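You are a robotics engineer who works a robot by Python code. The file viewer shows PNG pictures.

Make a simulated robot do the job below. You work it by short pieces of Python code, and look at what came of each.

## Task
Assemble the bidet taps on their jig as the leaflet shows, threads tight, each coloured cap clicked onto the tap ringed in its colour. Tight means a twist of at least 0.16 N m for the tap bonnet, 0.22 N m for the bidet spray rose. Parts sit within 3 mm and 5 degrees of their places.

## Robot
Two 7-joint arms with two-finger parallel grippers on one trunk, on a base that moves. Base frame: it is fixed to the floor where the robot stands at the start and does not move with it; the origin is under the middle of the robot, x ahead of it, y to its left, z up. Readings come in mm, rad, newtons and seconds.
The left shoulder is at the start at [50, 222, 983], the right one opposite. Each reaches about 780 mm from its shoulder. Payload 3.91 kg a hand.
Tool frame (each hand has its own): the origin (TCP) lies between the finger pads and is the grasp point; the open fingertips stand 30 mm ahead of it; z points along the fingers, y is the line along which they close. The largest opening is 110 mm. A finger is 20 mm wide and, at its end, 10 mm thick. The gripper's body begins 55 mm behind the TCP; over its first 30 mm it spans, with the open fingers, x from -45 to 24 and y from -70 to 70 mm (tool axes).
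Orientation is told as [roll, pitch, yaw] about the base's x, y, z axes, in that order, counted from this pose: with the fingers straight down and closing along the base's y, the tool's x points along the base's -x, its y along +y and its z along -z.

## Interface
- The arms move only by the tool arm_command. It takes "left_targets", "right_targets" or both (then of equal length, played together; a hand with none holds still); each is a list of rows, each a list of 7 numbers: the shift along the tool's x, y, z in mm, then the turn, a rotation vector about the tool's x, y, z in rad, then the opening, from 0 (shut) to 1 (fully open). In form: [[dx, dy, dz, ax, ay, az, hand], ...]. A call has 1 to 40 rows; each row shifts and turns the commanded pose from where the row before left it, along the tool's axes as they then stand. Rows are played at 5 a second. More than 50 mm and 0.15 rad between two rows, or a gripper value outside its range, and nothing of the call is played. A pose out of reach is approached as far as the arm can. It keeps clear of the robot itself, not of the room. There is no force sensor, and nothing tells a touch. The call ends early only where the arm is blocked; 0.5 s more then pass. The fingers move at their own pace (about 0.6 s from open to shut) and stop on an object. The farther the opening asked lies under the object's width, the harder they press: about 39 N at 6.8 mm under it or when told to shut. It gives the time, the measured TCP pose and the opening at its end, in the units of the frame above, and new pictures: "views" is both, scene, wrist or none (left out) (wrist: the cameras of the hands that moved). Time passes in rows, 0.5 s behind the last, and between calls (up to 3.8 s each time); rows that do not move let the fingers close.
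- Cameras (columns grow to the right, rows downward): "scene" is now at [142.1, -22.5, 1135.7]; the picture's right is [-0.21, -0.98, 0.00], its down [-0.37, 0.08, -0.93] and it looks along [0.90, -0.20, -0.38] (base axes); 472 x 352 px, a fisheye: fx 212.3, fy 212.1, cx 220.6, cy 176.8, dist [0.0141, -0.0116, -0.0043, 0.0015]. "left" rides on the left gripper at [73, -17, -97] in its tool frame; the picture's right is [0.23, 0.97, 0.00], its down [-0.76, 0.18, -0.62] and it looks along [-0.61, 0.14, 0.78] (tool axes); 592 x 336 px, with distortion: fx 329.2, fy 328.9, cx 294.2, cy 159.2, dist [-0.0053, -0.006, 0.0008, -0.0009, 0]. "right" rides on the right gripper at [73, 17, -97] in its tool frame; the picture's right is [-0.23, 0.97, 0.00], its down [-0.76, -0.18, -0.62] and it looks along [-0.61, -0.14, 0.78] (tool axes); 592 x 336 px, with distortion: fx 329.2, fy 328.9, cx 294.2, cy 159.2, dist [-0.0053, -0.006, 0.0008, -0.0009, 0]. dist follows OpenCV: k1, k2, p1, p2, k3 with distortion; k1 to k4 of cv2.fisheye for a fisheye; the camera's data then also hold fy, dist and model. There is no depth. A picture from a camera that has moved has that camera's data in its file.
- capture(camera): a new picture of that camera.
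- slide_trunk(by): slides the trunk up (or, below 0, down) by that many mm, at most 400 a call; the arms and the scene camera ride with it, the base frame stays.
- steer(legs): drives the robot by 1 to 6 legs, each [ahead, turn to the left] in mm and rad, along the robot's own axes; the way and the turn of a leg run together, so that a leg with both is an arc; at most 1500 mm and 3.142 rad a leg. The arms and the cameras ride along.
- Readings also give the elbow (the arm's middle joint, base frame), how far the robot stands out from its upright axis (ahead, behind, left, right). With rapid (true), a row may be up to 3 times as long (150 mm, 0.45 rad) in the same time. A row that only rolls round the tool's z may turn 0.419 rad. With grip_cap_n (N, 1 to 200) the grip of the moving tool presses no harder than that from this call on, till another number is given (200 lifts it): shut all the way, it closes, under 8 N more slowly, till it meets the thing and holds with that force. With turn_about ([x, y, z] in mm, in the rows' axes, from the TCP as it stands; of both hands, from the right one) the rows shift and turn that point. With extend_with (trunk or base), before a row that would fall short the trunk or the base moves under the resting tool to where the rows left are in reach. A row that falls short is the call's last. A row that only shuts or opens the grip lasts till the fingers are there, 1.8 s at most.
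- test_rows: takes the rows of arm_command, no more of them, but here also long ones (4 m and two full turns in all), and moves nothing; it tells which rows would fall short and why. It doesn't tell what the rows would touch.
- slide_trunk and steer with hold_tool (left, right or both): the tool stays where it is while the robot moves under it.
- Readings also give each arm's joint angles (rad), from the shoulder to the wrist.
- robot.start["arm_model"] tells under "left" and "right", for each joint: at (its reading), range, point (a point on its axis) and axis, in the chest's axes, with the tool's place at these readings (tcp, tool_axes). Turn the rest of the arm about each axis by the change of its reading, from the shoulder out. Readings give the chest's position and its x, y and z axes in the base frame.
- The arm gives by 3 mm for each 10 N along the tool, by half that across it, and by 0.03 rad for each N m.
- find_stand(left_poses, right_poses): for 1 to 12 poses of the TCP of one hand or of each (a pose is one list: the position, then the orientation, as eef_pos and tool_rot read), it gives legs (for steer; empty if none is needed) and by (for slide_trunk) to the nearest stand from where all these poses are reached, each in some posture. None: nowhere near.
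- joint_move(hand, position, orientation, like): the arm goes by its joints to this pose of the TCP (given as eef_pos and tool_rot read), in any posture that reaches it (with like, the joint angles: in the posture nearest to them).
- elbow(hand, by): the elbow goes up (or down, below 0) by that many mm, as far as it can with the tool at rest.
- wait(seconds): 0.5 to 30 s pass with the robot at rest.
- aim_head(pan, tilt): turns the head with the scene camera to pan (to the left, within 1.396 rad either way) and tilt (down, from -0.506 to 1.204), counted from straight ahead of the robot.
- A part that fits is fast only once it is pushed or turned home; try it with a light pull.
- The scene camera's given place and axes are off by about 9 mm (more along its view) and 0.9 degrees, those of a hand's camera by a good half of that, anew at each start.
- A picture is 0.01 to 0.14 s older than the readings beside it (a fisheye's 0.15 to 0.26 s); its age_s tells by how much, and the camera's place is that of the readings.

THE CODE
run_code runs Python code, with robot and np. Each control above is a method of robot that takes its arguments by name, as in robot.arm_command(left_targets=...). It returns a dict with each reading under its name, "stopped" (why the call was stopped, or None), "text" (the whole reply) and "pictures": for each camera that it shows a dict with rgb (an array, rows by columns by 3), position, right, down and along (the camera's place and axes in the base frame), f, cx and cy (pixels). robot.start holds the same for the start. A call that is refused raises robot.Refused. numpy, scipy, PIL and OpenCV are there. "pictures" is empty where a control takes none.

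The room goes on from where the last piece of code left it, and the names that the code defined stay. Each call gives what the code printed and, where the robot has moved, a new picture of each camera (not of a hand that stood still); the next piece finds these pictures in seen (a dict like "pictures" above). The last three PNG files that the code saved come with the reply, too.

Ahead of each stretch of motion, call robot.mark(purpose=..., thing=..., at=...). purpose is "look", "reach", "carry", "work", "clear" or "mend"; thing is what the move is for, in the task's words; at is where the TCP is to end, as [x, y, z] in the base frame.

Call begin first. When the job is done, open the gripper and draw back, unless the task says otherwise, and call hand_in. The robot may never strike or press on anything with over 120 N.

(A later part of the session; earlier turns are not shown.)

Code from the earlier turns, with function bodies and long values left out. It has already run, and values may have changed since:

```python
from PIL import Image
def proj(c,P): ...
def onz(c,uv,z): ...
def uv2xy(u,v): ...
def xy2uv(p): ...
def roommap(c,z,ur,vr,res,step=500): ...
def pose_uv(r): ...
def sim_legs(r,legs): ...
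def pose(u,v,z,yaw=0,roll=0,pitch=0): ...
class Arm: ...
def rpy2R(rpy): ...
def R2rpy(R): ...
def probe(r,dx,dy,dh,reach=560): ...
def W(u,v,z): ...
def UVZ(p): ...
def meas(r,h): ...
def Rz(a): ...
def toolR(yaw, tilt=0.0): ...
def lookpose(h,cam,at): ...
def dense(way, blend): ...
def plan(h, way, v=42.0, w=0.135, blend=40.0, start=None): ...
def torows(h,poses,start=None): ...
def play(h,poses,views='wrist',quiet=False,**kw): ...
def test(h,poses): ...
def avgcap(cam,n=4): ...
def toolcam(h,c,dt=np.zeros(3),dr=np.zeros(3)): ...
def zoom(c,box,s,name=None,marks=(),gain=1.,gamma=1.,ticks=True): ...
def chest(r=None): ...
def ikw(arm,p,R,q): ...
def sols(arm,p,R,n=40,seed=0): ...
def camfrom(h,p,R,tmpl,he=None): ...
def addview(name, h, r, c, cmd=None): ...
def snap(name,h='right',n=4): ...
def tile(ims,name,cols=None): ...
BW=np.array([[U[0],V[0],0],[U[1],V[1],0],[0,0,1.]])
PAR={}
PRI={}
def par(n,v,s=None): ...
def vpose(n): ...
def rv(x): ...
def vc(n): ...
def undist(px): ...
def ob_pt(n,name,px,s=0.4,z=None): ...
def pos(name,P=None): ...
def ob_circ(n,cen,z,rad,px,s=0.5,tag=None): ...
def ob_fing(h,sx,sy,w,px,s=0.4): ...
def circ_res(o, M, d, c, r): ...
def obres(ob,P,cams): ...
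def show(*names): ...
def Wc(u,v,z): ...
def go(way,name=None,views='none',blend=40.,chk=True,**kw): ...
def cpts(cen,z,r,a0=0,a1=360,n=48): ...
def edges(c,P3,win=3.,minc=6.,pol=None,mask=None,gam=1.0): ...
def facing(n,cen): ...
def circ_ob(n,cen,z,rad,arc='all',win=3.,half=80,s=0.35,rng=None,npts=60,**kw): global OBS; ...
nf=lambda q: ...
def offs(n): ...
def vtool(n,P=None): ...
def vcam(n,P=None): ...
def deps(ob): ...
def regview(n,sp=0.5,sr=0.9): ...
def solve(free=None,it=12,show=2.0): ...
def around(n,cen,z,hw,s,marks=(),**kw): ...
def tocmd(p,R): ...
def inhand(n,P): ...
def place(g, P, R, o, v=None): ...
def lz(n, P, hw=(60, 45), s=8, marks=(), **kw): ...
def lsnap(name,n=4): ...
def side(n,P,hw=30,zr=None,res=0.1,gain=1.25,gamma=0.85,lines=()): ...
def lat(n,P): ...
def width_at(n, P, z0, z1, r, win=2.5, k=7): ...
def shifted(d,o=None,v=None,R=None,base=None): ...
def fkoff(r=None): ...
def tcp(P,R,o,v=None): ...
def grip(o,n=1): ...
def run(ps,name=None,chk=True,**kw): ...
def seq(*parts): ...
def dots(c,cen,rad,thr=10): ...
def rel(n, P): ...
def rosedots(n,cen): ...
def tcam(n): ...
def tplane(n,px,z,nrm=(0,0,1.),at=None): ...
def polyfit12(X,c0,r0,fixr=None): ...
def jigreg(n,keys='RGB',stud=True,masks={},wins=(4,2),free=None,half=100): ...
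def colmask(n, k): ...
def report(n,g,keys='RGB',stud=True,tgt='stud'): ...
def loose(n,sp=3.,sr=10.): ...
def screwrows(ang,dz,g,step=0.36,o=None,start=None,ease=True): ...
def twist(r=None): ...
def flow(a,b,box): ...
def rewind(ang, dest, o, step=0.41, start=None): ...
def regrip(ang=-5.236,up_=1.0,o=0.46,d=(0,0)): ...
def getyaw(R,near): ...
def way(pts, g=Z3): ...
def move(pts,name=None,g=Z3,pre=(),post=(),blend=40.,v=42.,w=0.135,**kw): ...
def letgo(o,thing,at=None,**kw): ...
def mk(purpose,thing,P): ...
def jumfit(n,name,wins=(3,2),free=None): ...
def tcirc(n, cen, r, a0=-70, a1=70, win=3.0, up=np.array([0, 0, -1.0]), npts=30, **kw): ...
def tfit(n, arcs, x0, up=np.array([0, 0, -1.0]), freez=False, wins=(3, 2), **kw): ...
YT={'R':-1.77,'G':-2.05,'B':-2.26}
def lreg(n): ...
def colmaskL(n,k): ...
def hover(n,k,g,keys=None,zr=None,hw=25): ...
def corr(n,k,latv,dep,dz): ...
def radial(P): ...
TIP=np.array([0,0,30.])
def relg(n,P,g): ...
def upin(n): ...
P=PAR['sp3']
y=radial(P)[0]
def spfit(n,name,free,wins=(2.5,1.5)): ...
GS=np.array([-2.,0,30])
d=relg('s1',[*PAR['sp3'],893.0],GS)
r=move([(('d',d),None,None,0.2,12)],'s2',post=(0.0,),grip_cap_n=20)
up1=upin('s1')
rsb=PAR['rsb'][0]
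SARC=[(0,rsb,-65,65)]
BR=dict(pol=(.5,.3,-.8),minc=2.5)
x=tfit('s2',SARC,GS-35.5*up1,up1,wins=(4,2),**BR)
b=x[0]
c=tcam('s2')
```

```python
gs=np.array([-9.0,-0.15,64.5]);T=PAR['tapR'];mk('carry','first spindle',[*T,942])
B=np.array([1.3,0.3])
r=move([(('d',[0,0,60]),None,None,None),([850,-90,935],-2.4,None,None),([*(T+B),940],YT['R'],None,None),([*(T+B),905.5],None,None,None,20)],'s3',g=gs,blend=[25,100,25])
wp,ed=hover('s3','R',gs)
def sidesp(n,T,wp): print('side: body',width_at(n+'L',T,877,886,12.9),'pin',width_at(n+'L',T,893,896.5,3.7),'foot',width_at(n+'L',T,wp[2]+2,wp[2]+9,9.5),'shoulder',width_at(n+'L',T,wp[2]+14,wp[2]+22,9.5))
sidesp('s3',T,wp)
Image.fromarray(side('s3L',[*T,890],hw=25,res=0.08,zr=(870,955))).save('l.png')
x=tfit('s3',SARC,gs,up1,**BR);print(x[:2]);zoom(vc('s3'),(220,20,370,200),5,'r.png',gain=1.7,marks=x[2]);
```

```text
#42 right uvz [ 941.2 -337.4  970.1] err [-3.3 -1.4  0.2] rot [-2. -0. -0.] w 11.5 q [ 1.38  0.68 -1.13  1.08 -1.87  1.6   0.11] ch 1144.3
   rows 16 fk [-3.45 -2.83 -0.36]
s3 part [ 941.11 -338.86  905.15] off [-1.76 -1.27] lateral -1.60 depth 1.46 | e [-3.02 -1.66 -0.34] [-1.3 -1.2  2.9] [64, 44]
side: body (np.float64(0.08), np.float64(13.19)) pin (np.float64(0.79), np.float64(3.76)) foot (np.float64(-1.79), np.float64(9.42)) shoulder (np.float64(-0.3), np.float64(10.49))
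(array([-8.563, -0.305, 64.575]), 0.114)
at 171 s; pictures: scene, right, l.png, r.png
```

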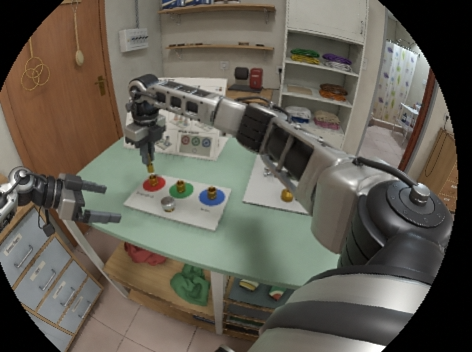

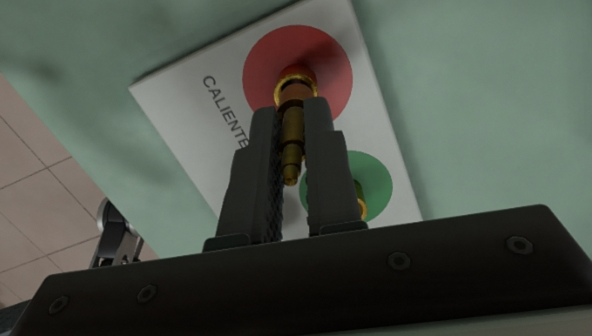

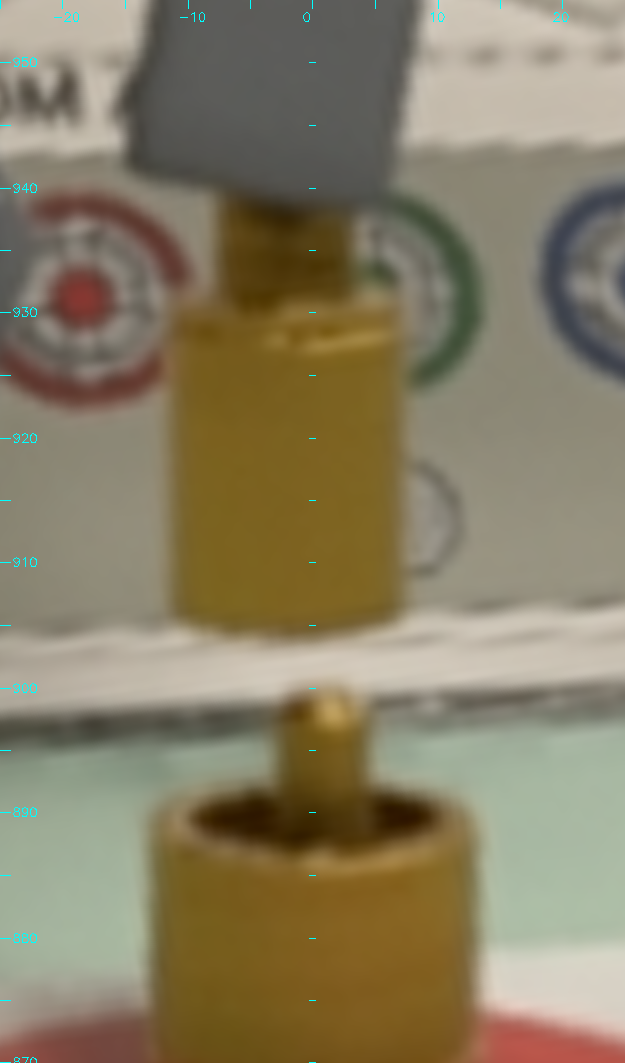

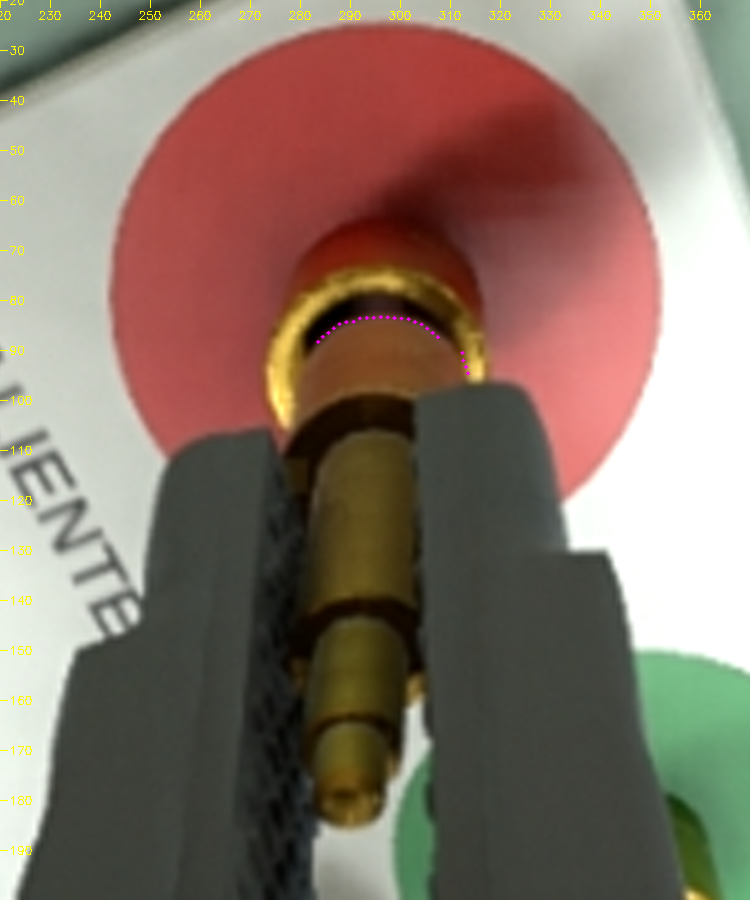

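```python
gs=np.array([-8.6,-0.15,64.0])
r=move([(corr('s3','R',-2.25,1.75,-3.8),None,None,None,5)],'s4')
wp,ed=hover('s4','R',gs);sidesp('s4',T,wp)
```

```text
#43 right uvz [ 946.2 -335.1  966.1] err [-0.4 -1.   0. ] rot [-2.  2. -0.] w 11.5 q [ 1.36  0.7  -1.13  1.12 -1.87  1.6   0.13] ch 1144.3
   rows 2 fk [-2.22 -2.03  0.82]
s4 part [ 943.67 -336.38  902.17] off [0.8  1.22] lateral 1.36 depth -0.54 | e [-2.53 -0.64 -0.08] [-1.5 -0.   3.3] [66, 44]
side: body (np.float64(0.08), np.float64(13.17)) pin (np.float64(0.75), np.float64(3.69)) foot (np.float64(1.2), np.float64(9.5)) shoulder (np.float64(1.14), np.float64(9.39))
at 171 s; pictures: scene, right
```

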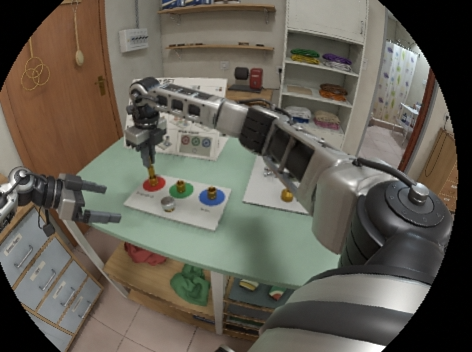

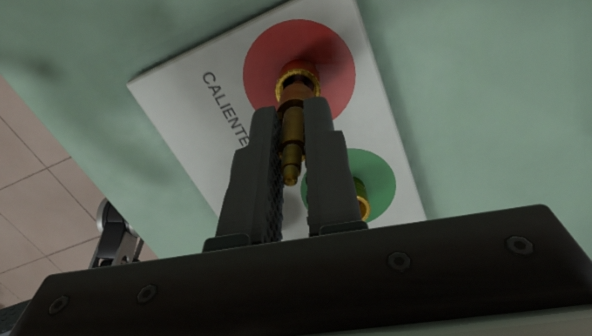

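```python
r=move([(corr('s4','R',1.05,-0.45,-10.2),None,None,None,5)],'s5')
wp,ed=hover('s5','R',gs);sidesp('s5',T,wp)
Image.fromarray(side('s5L',[*T,890],hw=25,res=0.1,zr=(870,945))).save('l.png')
```

```text
#44 right uvz [ 943.5 -334.9  956.2] err [-2.5  0.3  0.3] rot [-2. -0. -0.] w 11.5 q [ 1.35  0.7  -1.14  1.11 -1.88  1.58  0.13] ch 1144.3
   rows 3 fk [-2.69 -1.18  0.95]
s5 part [ 943.69 -336.63  893.14] off [0.83 0.97] lateral 1.12 depth -0.61 | e [-1.88 -0.02  1.09] [-1.3 -1.5  3.6] [65, 46]
side: body (np.float64(0.09), np.float64(13.19)) pin (nan, nan) foot (np.float64(0.94), np.float64(9.44)) shoulder (np.float64(0.88), np.float64(9.41))
at 172 s; pictures: scene, right, l.png
```

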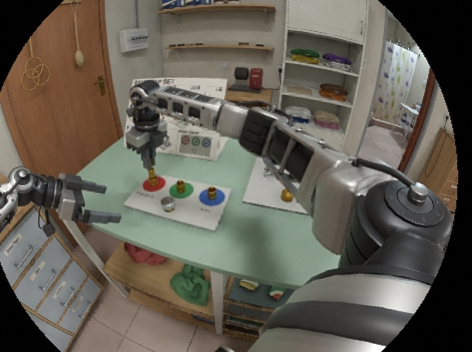

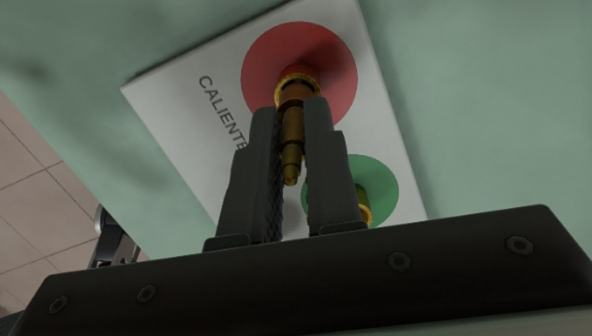

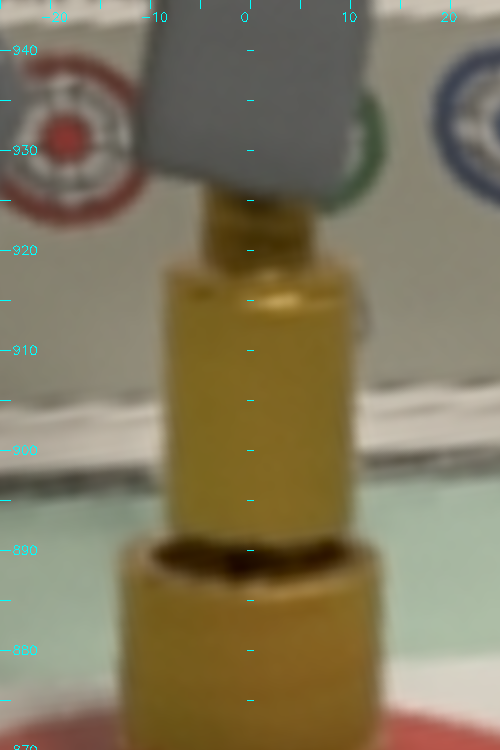

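```python
r=move([(corr('s5','R',0.85,-0.55,-2.0),None,None,None,3),(('d',[0,0,-16.0]),None,None,None,6)],'s6',blend=0.5)
wp,ed=hover('s6','R',gs)
Image.fromarray(side('s6L',[*T,890],hw=25,res=0.1,zr=(870,945))).save('l.png')
tile([zoom(vc(n),(250,70,340,200),5,gain=1.6) for n in ('s5','s6')],'r.png')
```

```text
#45 right uvz [ 942.3 -336.3  940.6] err [-3.  -0.5  2.7] rot [-3.  2.  1.] w 11.5 q [ 1.32  0.69 -1.14  1.1  -1.89  1.55  0.12] ch 1145.2
   rows 4 fk [-1.98 -0.92  4.29]
s6 part [ 942.5  -337.77  876.94] off [-0.37 -0.18] lateral -0.25 depth 0.32 | e [-2.29 -0.36  2.88] [-2.  -0.3  4. ] [63, 42]
at 173 s; pictures: scene, right, l.png, r.png
```

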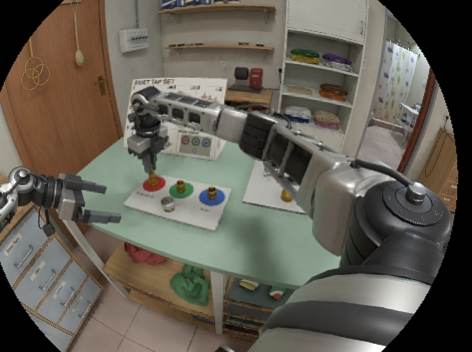

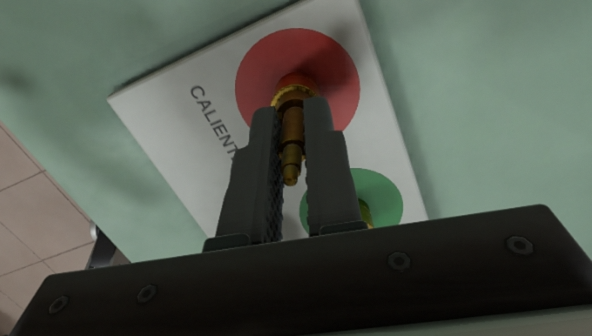

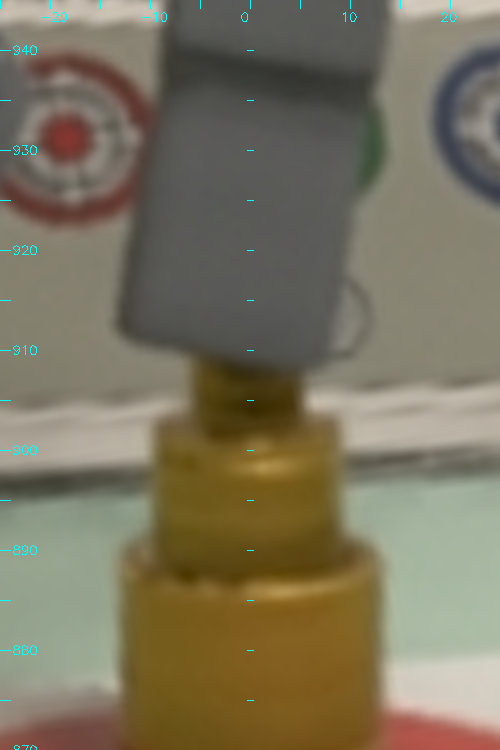

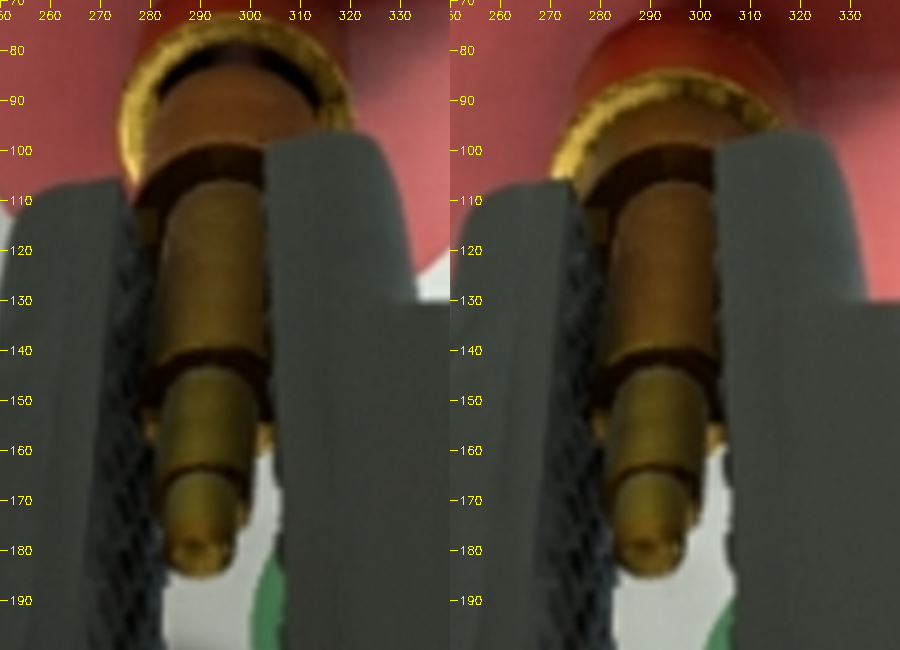

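```python
letgo(0.24,'first spindle');P=PAR['sp2'];y=radial(P)[0];mk('reach','second spindle',[*P,922])
r=move([(('d',[0,0,85]),None,None,None),([850,-70,1000],-2.5,None,0.28),([*P,990],y,-0.17,0.3),([*P,908],None,None,None,25)],'s7',g=GS,blend=[28,100,35])
lsnap('s7L');Image.fromarray(side('s7L',[*PAR['tapR'],890],hw=25,res=0.12,zr=(865,970),lines=(0,))).save('l.png')
regview('s7',1.2,2.5)
c=vc('s7');zoom(c,(0,20,592,220),2.8,'r.png',gain=1.3,marks=[proj(c,cpts(P,PAR['zmat'][0],9.4)),(proj(c,cpts(P,883,9.4)),(0,255,255)),(proj(c,cpts(P,939,2.6,n=12)),(0,255,0))]);
spfit('s7','sp2',['e_s7']);print(PAR['e_s7'],relg('s7',[*P,893.0],GS))
```

```text
#47 right uvz [665.9  98.3 938.7] err [-3.1  1.3  1.2] rot [-2.  2.  1.] w 32.8 q [ 1.01  1.52 -1.03  0.85 -1.66  1.39  0.44] ch 1145.0
   rows 19 fk [-1.22  0.73  2.19]
[-0.4    1.809 -1.155 -2.72   0.73   2.13 ] [  0.96   -1.676 -13.848]
at 178 s; pictures: scene, right, l.png, r.png
```

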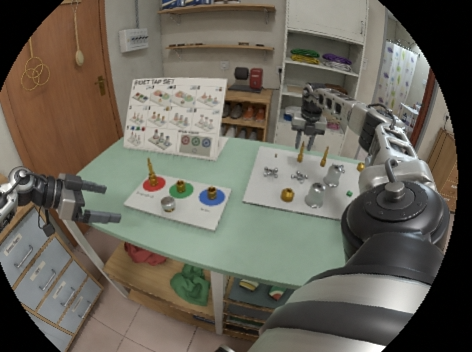

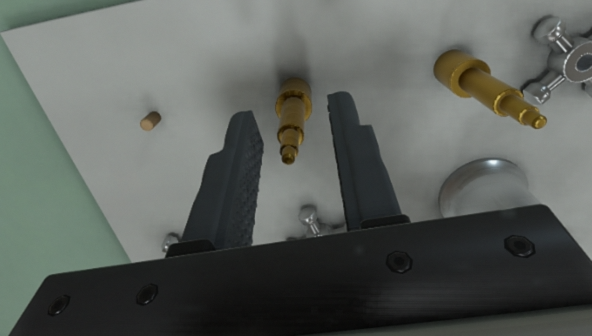

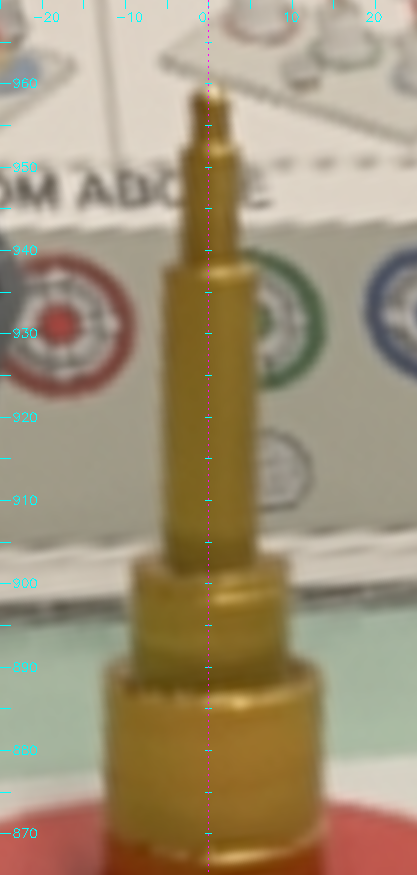

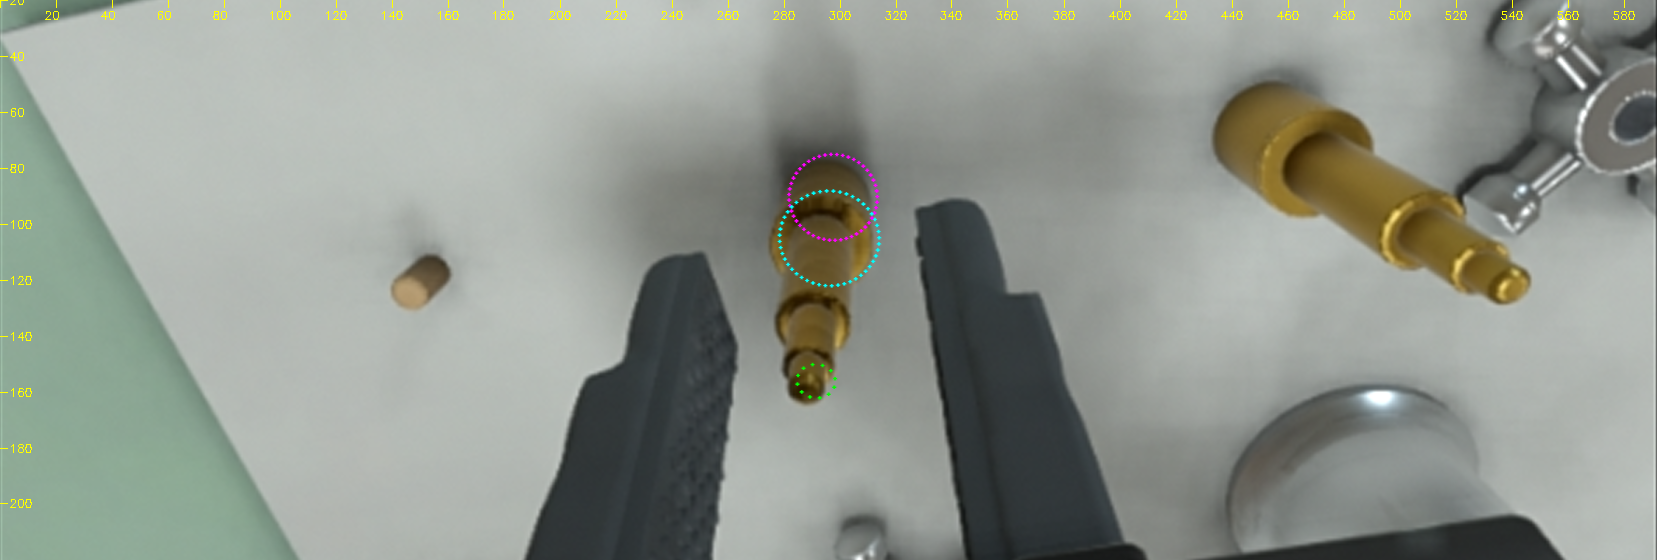

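```python
ob_pt('s7','sp2',(287.8,158.3),.5);ob_pt('s7','sp1',(539.8,122),.5);solve(['e_s7','sp1']);spfit('s7','sp1',['e_s7','sp1']);spfit('s7','sp2',['e_s7','sp1']);show('e_s7','sp1')
d=relg('s7',[*PAR['sp2'],893.0],GS);print(d)
r=move([(('d',d*[0.8,0.8,1]),None,None,0.2,12)],'s8',post=(0.0,))
x=tfit('s8',SARC,GS-35.*up1,up1,wins=(4,2),**BR);print(x[:2]);gs=x[0]
T=PAR['tapG'];mk('carry','second spindle',[*T,942]);B=np.array([2.2,0.2])
if r['right_width']>9:
    r=move([(('d',[0,0,60]),None,None,None),([850,-60,935],-2.5,None,None),([*(T+B),940],YT['G'],None,None),([*(T+B),905],None,None,None,20)],'s9',g=gs,blend=[25,100,25])
    wp,ed=hover('s9','G',gs);sidesp('s9',T,wp)
    Image.fromarray(side('s9L',[*T,890],hw=25,res=0.1,zr=(870,955))).save('l.png')
```

```text
e_s7 [-0.71  2.   -0.06 -3.53  1.79  2.1 ] +- [0.19 0.14 0.33 1.1  1.14 1.25]
sp1 [665.06 187.55] +- [0.2  0.21]
[  1.345  -1.788 -14.947]
#48 right uvz [668.3  94.6 923.6] err [-1.9 -1.   1. ] rot [-2.  2.  1.] w 11.5 q [ 0.97  1.51 -1.04  0.85 -1.63  1.34  0.45] ch 1145.0
   rows 3 fk [-1.06 -0.61  1.82]
(array([-7.658, -0.007, 64.541]), 0.097)
#49 right uvz [ 942.5 -241.4  966.7] err [-4.8 -1.  -2.6] rot [-3.  2. -0.] w 11.5 q [ 1.18  1.   -0.98  1.57 -1.88  1.67  0.52] ch 1145.9
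   rows 15 fk [-3.93 -1.05 -1.9 ]
  res g s9 None  2.54 [1.1 0.5 2.1]
s9 part [ 941.77 -243.49  903.85] off [-1.57 -0.69] lateral -1.34 depth 1.07 | e [-3.66 -0.96 -1.15] [-3.1 -0.2  8.9] [22, 65, 44]
side: body (np.float64(0.11), np.float64(13.2)) pin (np.float64(-0.03), np.float64(3.73)) foot (np.float64(-1.41), np.float64(9.48)) shoulder (np.float64(-1.82), np.float64(9.41))
at 184 s; pictures: scene, right, l.png
```

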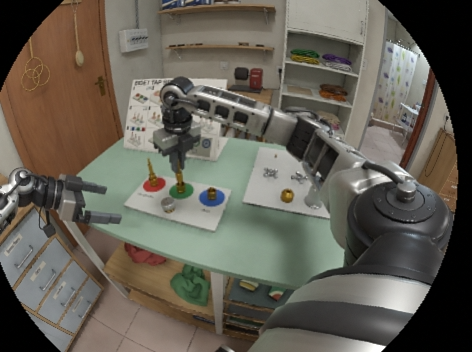

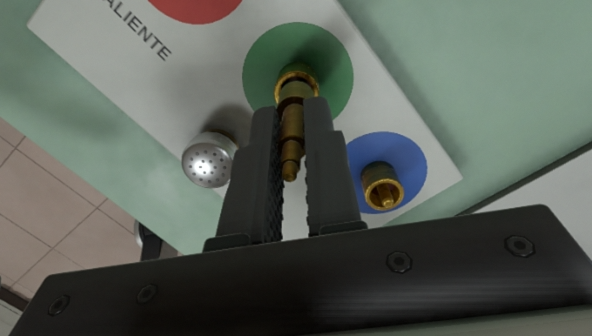

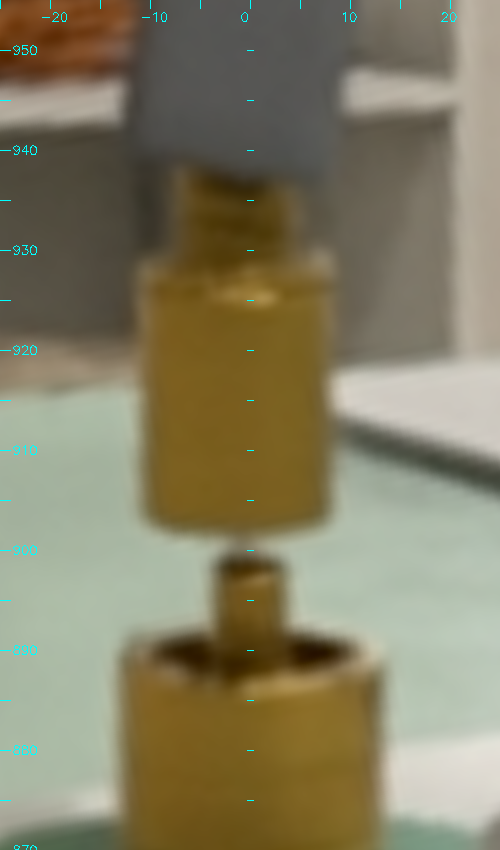

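```python
r=move([(corr('s9','G',-1.1,0.9,-2.0),None,None,None,3),(('d',[0,0,-10.5]),None,None,None,5)],'s10',blend=0.5)
wp,ed=hover('s10','G',gs);sidesp('s10',T,wp)
Image.fromarray(side('s10L',[*T,890],hw=25,res=0.1,zr=(870,945))).save('l.png')
```

```text
#50 right uvz [ 944.9 -240.2  956.7] err [-3.7 -0.3 -0.1] rot [-3. -0. -0.] w 11.5 q [ 1.15  1.   -0.99  1.58 -1.88  1.65  0.53] ch 1145.9
   rows 3 fk [-2.97 -0.71 -0.5 ]
s10 part [ 943.8  -242.87  893.23] off [ 0.45 -0.07] lateral 0.15 depth -0.43 | e [-2.95 -0.97  0.74] [-2.9 -1.6  3.1] [21, 65, 44]
side: body (np.float64(0.11), np.float64(13.21)) pin (nan, nan) foot (np.float64(0.13), np.float64(9.57)) shoulder (np.float64(0.04), np.float64(9.44))
at 184 s; pictures: scene, right, l.png
```

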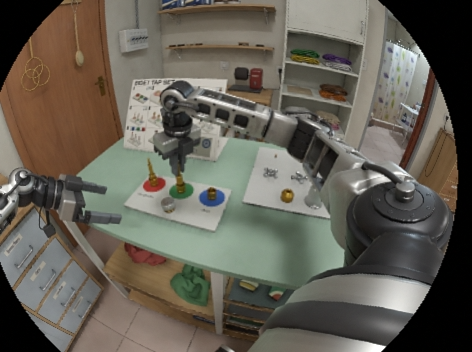

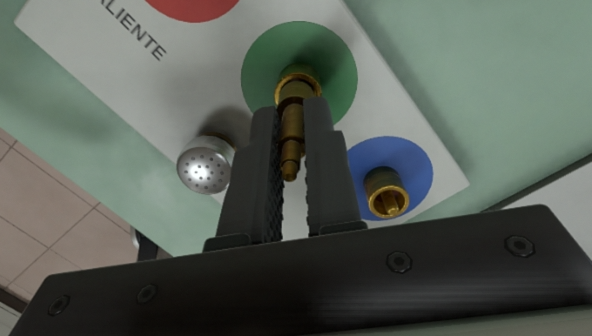

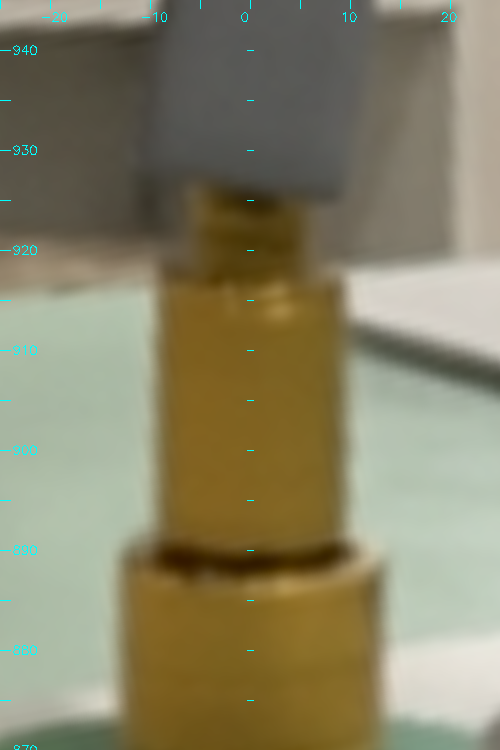

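```python
r=move([(corr('s10','G',0.05,-0.4,-2.0),None,None,None,4),(('d',[0,0,-15.5]),None,None,None,6)],'s11',blend=0.5)
wp,ed=hover('s11','G',gs)
tile([zoom(vc(n),(250,70,340,200),4,gain=1.6) for n in ('s10','s11')],'a.png')
if wp[2]<878.3:
    letgo(0.24,'second spindle');P=PAR['sp1'];y=radial(P)[0];mk('reach','third spindle',[*P,922])
    r=move([(('d',[0,0,85]),None,None,None),([*P,995],y,-0.17,0.3),([*P,908],None,None,None,25)],'s12',g=GS,blend=[28,35])
    lsnap('s12L');Image.fromarray(side('s12L',[*PAR['tapG'],890],hw=25,res=0.12,zr=(865,970),lines=(0,))).save('l.png')
    regview('s12',1.2,2.5);spfit('s12','sp1',['e_s12'],(4,2));print(PAR['e_s12'],relg('s12',[*P,893.0],GS))
    c=vc('s12');zoom(c,(0,20,592,220),2.8,'r.png',gain=1.3,marks=[proj(c,cpts(P,PAR['zmat'][0],9.4)),(proj(c,cpts(P,883,9.4)),(0,255,255)),(proj(c,cpts(P,939,2.6,n=12)),(0,255,0))]);
```

```text
#51 right uvz [ 945.5 -240.   941.8] err [-2.7 -0.3  2.5] rot [-6.  4. -0.] w 11.5 q [ 1.12  1.   -1.    1.59 -1.9   1.61  0.54] ch 1146.0
   rows 4 fk [-3.    0.45  2.2 ]
s11 part [ 943.97 -242.03  877.59] off [0.62 0.77] lateral 0.97 depth -0.19 | e [-2.2  -0.17  2.59] [-4.8  0.9  3.4] [21, 64, 42]
#53 right uvz [667.7 187.1 938. ] err [-1.6  0.1  0.4] rot [2. 8. 5.] w 32.5 q [ 0.97  1.67 -1.2   0.83 -1.45  1.29  0.44] ch 1144.0
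   rows 19 fk [-0.67 -0.55  0.43]
[-0.357  0.755 -0.444 -0.225  5.06   4.846] [  0.722  -0.624 -14.572]
at 190 s; pictures: scene, right, a.png, l.png, r.png
```

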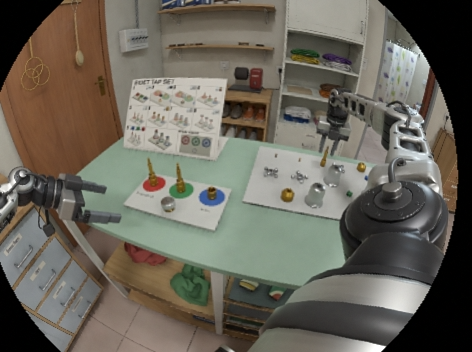

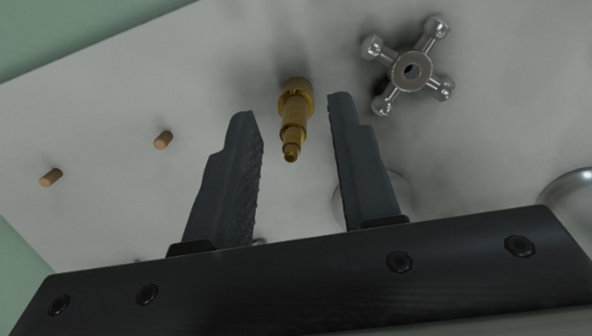

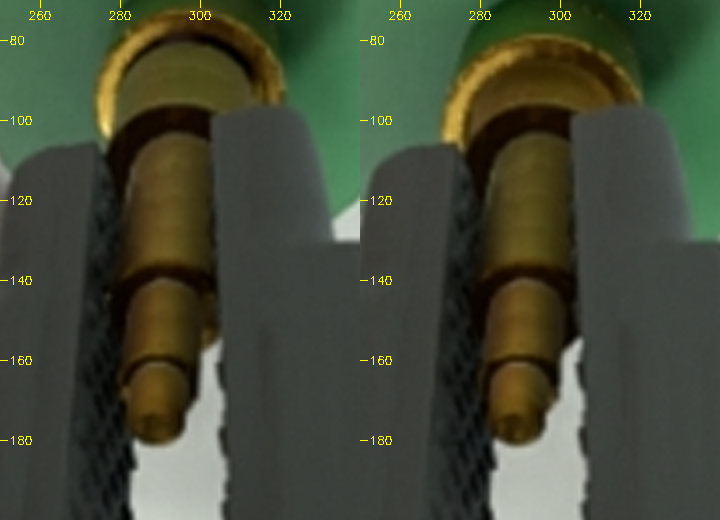

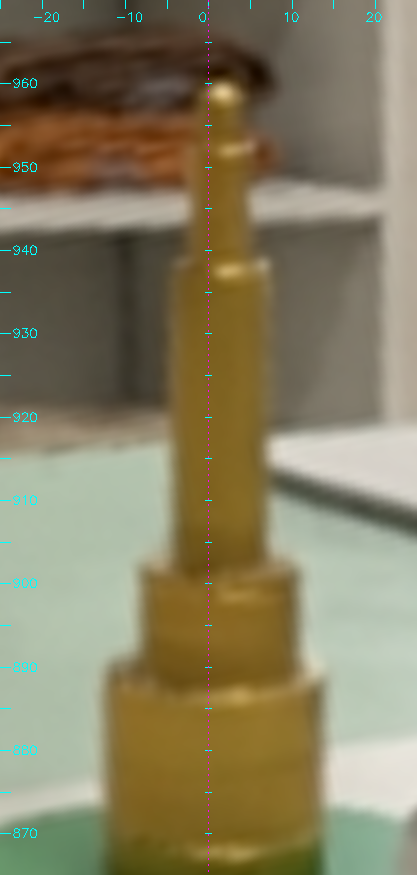

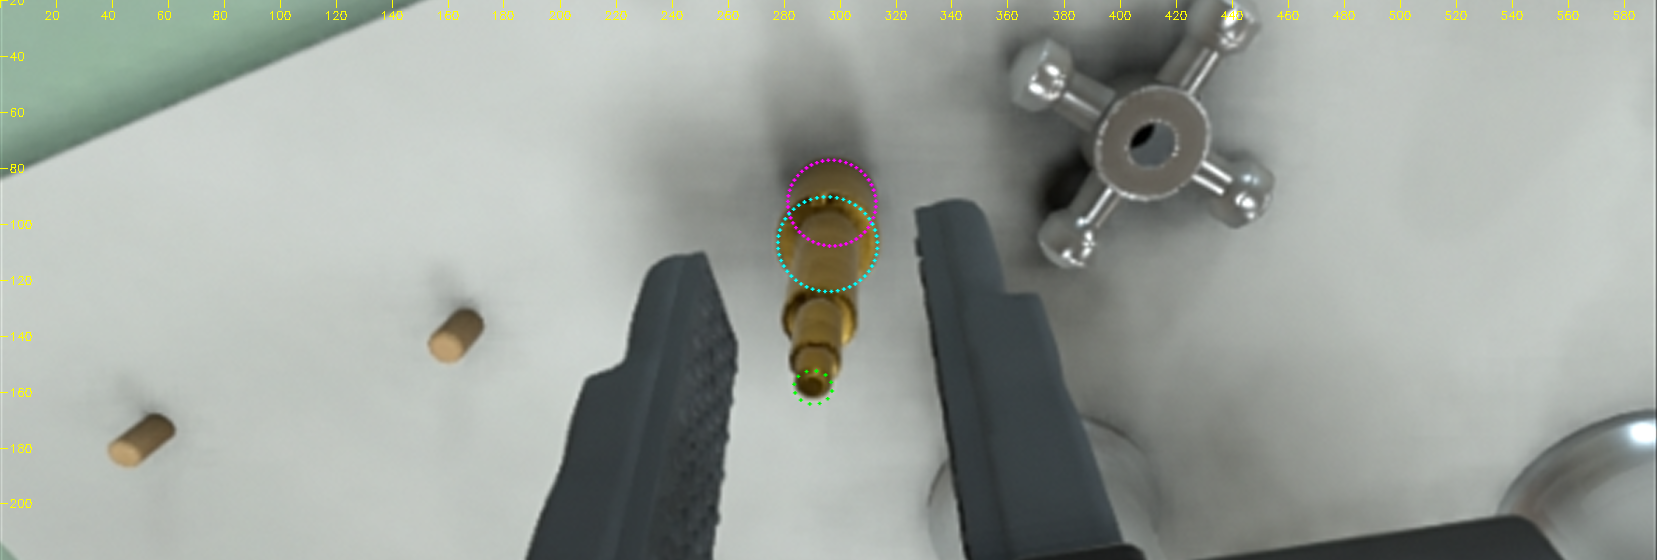

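```python
ob_pt('s12','sp1',(290.3,157.5),.5);ob_pt('s12','han1',(411.7,71.2),.5);solve(['e_s12']);
d=relg('s12',[*PAR['sp1'],893.0],GS);print(d)
r=move([(('d',d*[0.8,0.8,1]),None,None,0.2,12)],'s13',post=(0.0,))
x=tfit('s13',SARC,GS-35.*up1,up1,wins=(4,2),**BR);print(x[:2]);gs=x[0]
T=PAR['tapB'];mk('carry','third spindle',[*T,942]);B=np.array([2.2,1.0])
if r['right_width']>9:
    r=move([(('d',[0,0,65]),None,None,None),([*(T+B),940],YT['B'],None,None),([*(T+B),905],None,None,None,20)],'s14',g=gs,blend=[25,25])
    wp,ed=hover('s14','B',gs);sidesp('s14',T,wp)
    Image.fromarray(side('s14L',[*T,890],hw=25,res=0.1,zr=(870,955))).save('l.png')
```

```text
[  0.206  -0.377 -13.837]
#54 right uvz [668.2 187.1 924. ] err [-1.2  0.4  0.2] rot [4. 8. 5.] w 11.7 q [ 0.95  1.67 -1.24  0.83 -1.4   1.24  0.43] ch 1144.0
   rows 3 fk [-0.39  0.24  0.57]
(array([-7.918,  0.204, 64.496]), 0.087)
#55 right uvz [ 945.5 -145.   969.8] err [-2.8  0.5  0.3] rot [-0.  1.  8.] w 11.7 q [ 1.06  1.33 -0.95  1.91 -1.76  1.6   0.79] ch 1146.4
   rows 15 fk [-2.42 -0.35 -0.32]
s14 part [ 943.85 -147.7   905.71] off [0.36 0.3 ] lateral 0.47 depth -0.08 | e [-1.89 -0.69  0.72] [-0.5 -0.5  9.3] [32, 66]
side: body (np.float64(0.17), np.float64(13.18)) pin (np.float64(-0.1), np.float64(3.7)) foot (np.float64(0.72), np.float64(9.43)) shoulder (np.float64(0.69), np.float64(9.3))
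at 196 s; pictures: scene, right, l.png
```

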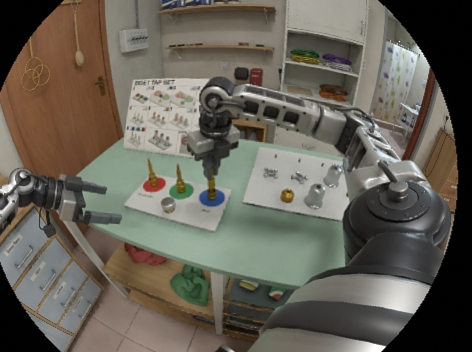

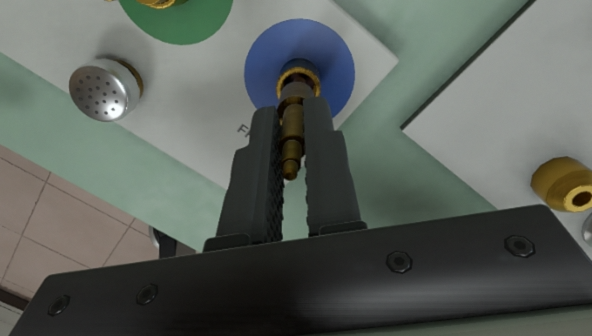

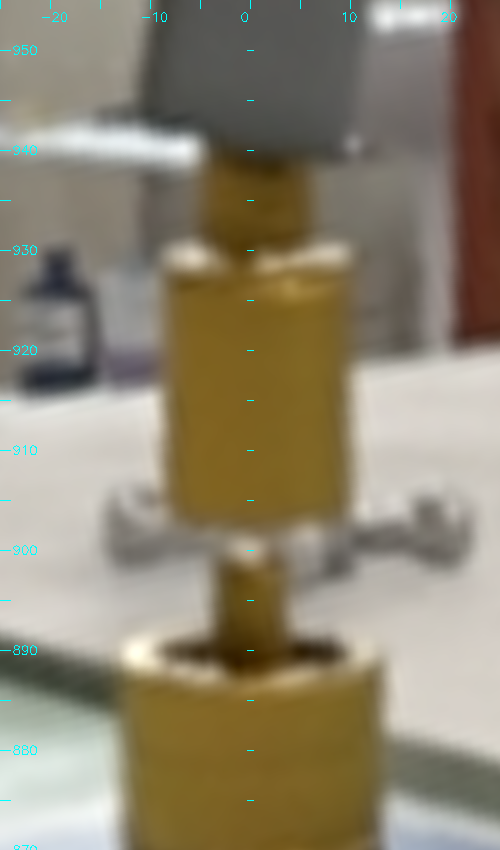

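```python
gs=gs+np.array([-0.3,0,1.2])
r=move([(corr('s14','B',0.85,-0.15,-2.0),None,None,None,3),(('d',[0,0,-10.5]),None,None,None,5)],'s15',blend=0.5)
wp,ed=hover('s15','B',gs);sidesp('s15',T,wp)
```

```text
#56 right uvz [ 945.6 -145.2  957.1] err [-1.9  0.9  0.1] rot [2. 1. 8.] w 11.7 q [ 1.03  1.34 -0.96  1.91 -1.78  1.57  0.79] ch 1146.4
   rows 3 fk [-2.52 -0.35  0.06]
s15 part [ 943.42 -147.61  892.3 ] off [-0.07  0.4 ] lateral 0.26 depth 0.31 | e [-1.77 -0.05  1.03] [ 0.8 -0.5  9.2] [33, 65]
side: body (np.float64(0.17), np.float64(13.19)) pin (nan, nan) foot (np.float64(0.42), np.float64(9.48)) shoulder (np.float64(0.37), np.float64(9.47))
at 197 s; pictures: scene, right
```

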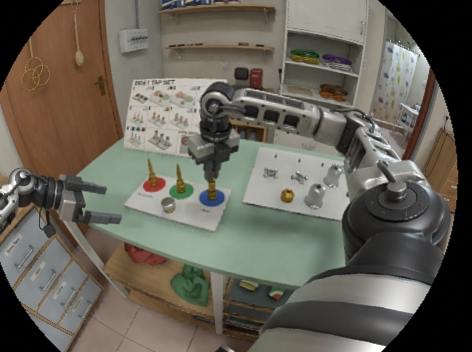

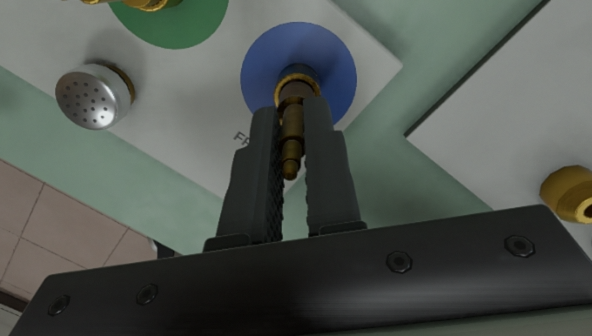

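```python
r=move([(corr('s15','B',0.45,0.1,-2.0),None,None,None,4),(('d',[0,0,-14.8]),None,None,None,6)],'s16',blend=0.5)
wp,ed=hover('s16','B',gs)
def poly(cen,z,ap,ph,n=12,k=1):
    a=ph+np.pi/n+np.arange(n+1)*2*np.pi/n;Rv=ap/np.cos(np.pi/n);Vx=np.c_[cen[0]+Rv*np.cos(a),cen[1]+Rv*np.sin(a),np.full(n+1,z)]
    return np.concatenate([np.linspace(Vx[i],Vx[i+1],k,endpoint=False) for i in range(n)])@BW.T
def bonphase(n,name,z,r0,arc=(-70,70),win=3.5,fix=None,**kw):
    f=facing(n,PAR[name]);e=edges(vc(n),cpts(PAR[name],z,r0,f+arc[0],f+arc[1],70),win,**kw);X=np.array([UVZ(x) for x in onz(vc(n),e,z)])
    x,res=polyfit12(X,PAR[name],r0,fix);x[3]=(x[3]+np.pi/12)%(np.pi/6)-np.pi/12;return x,res
for n,b in (('w2','bonC'),('w3','bonC'),('j11','bonB')): print(n,b,PAR[b],bonphase(n,b,857.4,17.5,**BR),bonphase(n,b,885.1,11.,(100,260),2.5))
tile([side('w3',[*PAR['bonC'],870],hw=25,res=0.08,zr=(830,910)),side('L4',[*PAR['bonC'],870],hw=25,res=0.08,zr=(830,910)),side('s16',[*PAR['bonC'],870],hw=25,res=0.08,zr=(830,910))],'a.png')
```

```text
#57 right uvz [ 945.3 -145.5  942.5] err [-2.   1.   2.3] rot [-0.  6.  8.] w 11.7 q [ 1.    1.34 -0.98  1.9  -1.8   1.52  0.8 ] ch 1147.0
   rows 4 fk [-3.04  0.11  3.28]
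s16 part [ 943.17 -147.67  877.35] off [-0.32  0.34] lateral 0.05 depth 0.46 | e [-1.59  0.42  2.87] [-0.5  2.7  9.3] [33, 63]
w2 bonC [882.661  58.625] (array([882.594,  58.337,  17.982,  -0.217]), np.float64(0.051890319683902675)) (array([882.056,  59.178,  11.278,  -0.153]), np.float64(0.14324754133454043))
w3 bonC [882.661  58.625] (array([883.146,  58.24 ,  17.969,  -0.211]), np.float64(0.058908825671345255)) (array([882.871,  58.38 ,  11.941,   0.181]), np.float64(0.2067711872215252))
j11 bonB [639.098 355.987] (array([639.128, 356.02 ,  17.874,   0.118]), np.float64(0.04729910002195936)) (array([639.021, 355.035,  11.346,   0.127]), np.float64(0.036089369910095925))
at 198 s; pictures: scene, right, a.png
```

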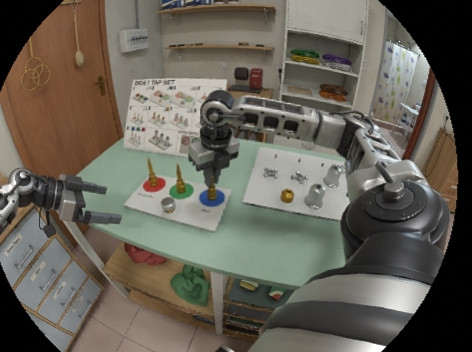

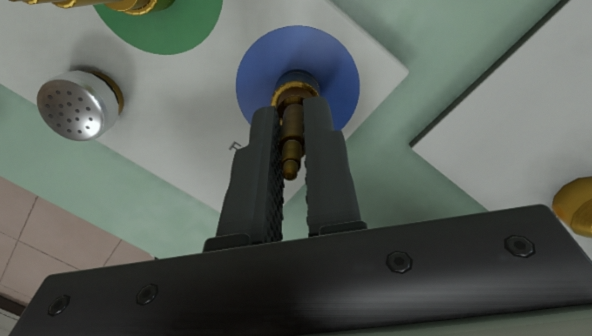

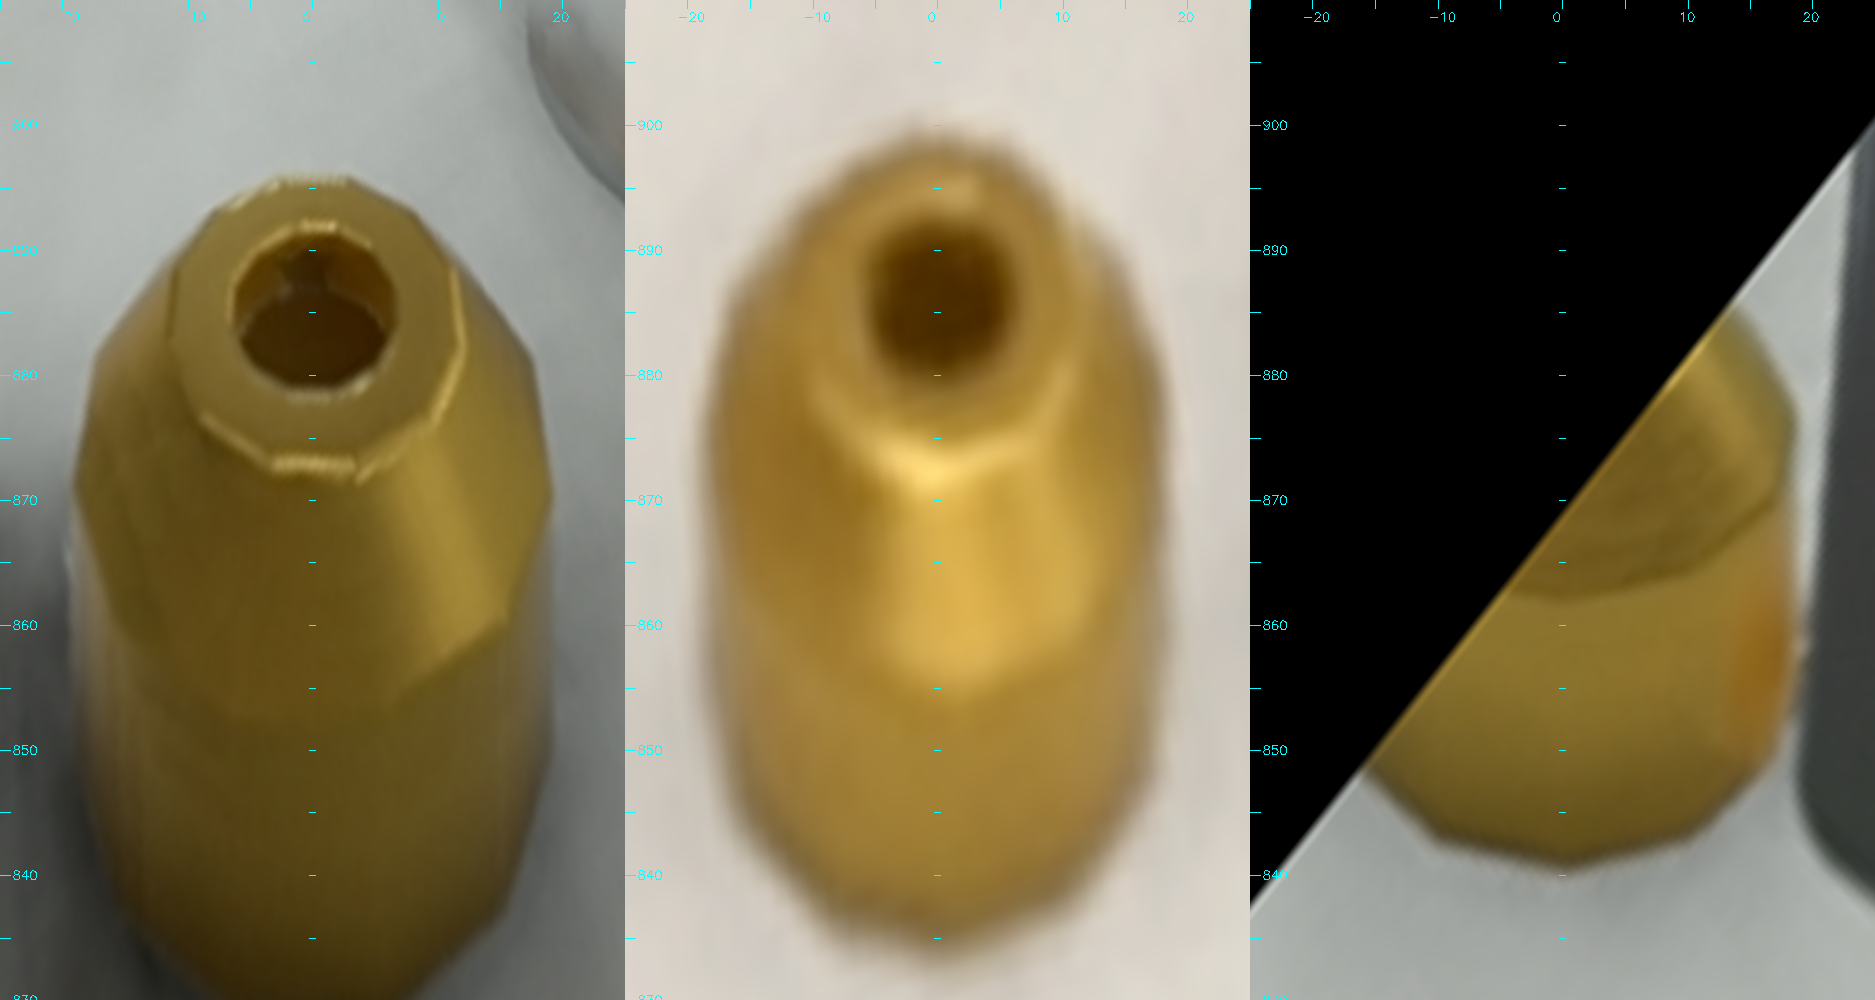

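```python
letgo(0.24,'third spindle');P=PAR['bonC'];mk('reach','first tap bonnet',[*P,894])
r=move([(('d',[0,0,75]),None,None,None),([*P,965],-0.738,0,0.48),([*P,885],None,None,None,25)],'b1',g=TIP,blend=[22,35],w=0.145)
lsnap('b1L');tile([side('b1L',[*PAR['tap'+k],890],hw=20,res=0.12,zr=(865,970),lines=(0,)) for k in 'RGB'],'l.png')
regview('b1',1.2,2.5);par('rba',18.2)
def bonfit(n,name,free):
    for win in (4,2.5):
        e=[circ_ob(n,name,'zbon','rbh','all',win,s=0.5)];solve(free,show=3)
    return e
e=bonfit('b1','bonC',['e_b1']);print(PAR['e_b1'],relg('b1',[*P,863.5],TIP),bonphase('b1','bonC',857.4,18,**BR))
c=vc('b1');zoom(c,(190,30,400,180),6,'r.png',gain=1.3,marks=e+[(proj(c,poly(P,857.4,17.95,-0.214,k=3)),(0,255,255))]);
```

```text
#59 right uvz [881.8  58.  915.5] err [-1.8 -0.   0.7] rot [-6.  1.  5.] w 52.2 q [ 1.05  1.91 -1.34  1.9  -1.5   1.26 -1.26] ch 1148.5
   rows 17 fk [-2.83  0.2   2.53]
[-0.485  0.651  0.758 -2.947  0.669  4.984] [  0.706  -0.392 -22.258] (array([882.742,  58.388,  18.101,  -0.218]), np.float64(0.05055755037032128))
at 203 s; pictures: scene, right, l.png, r.png
```

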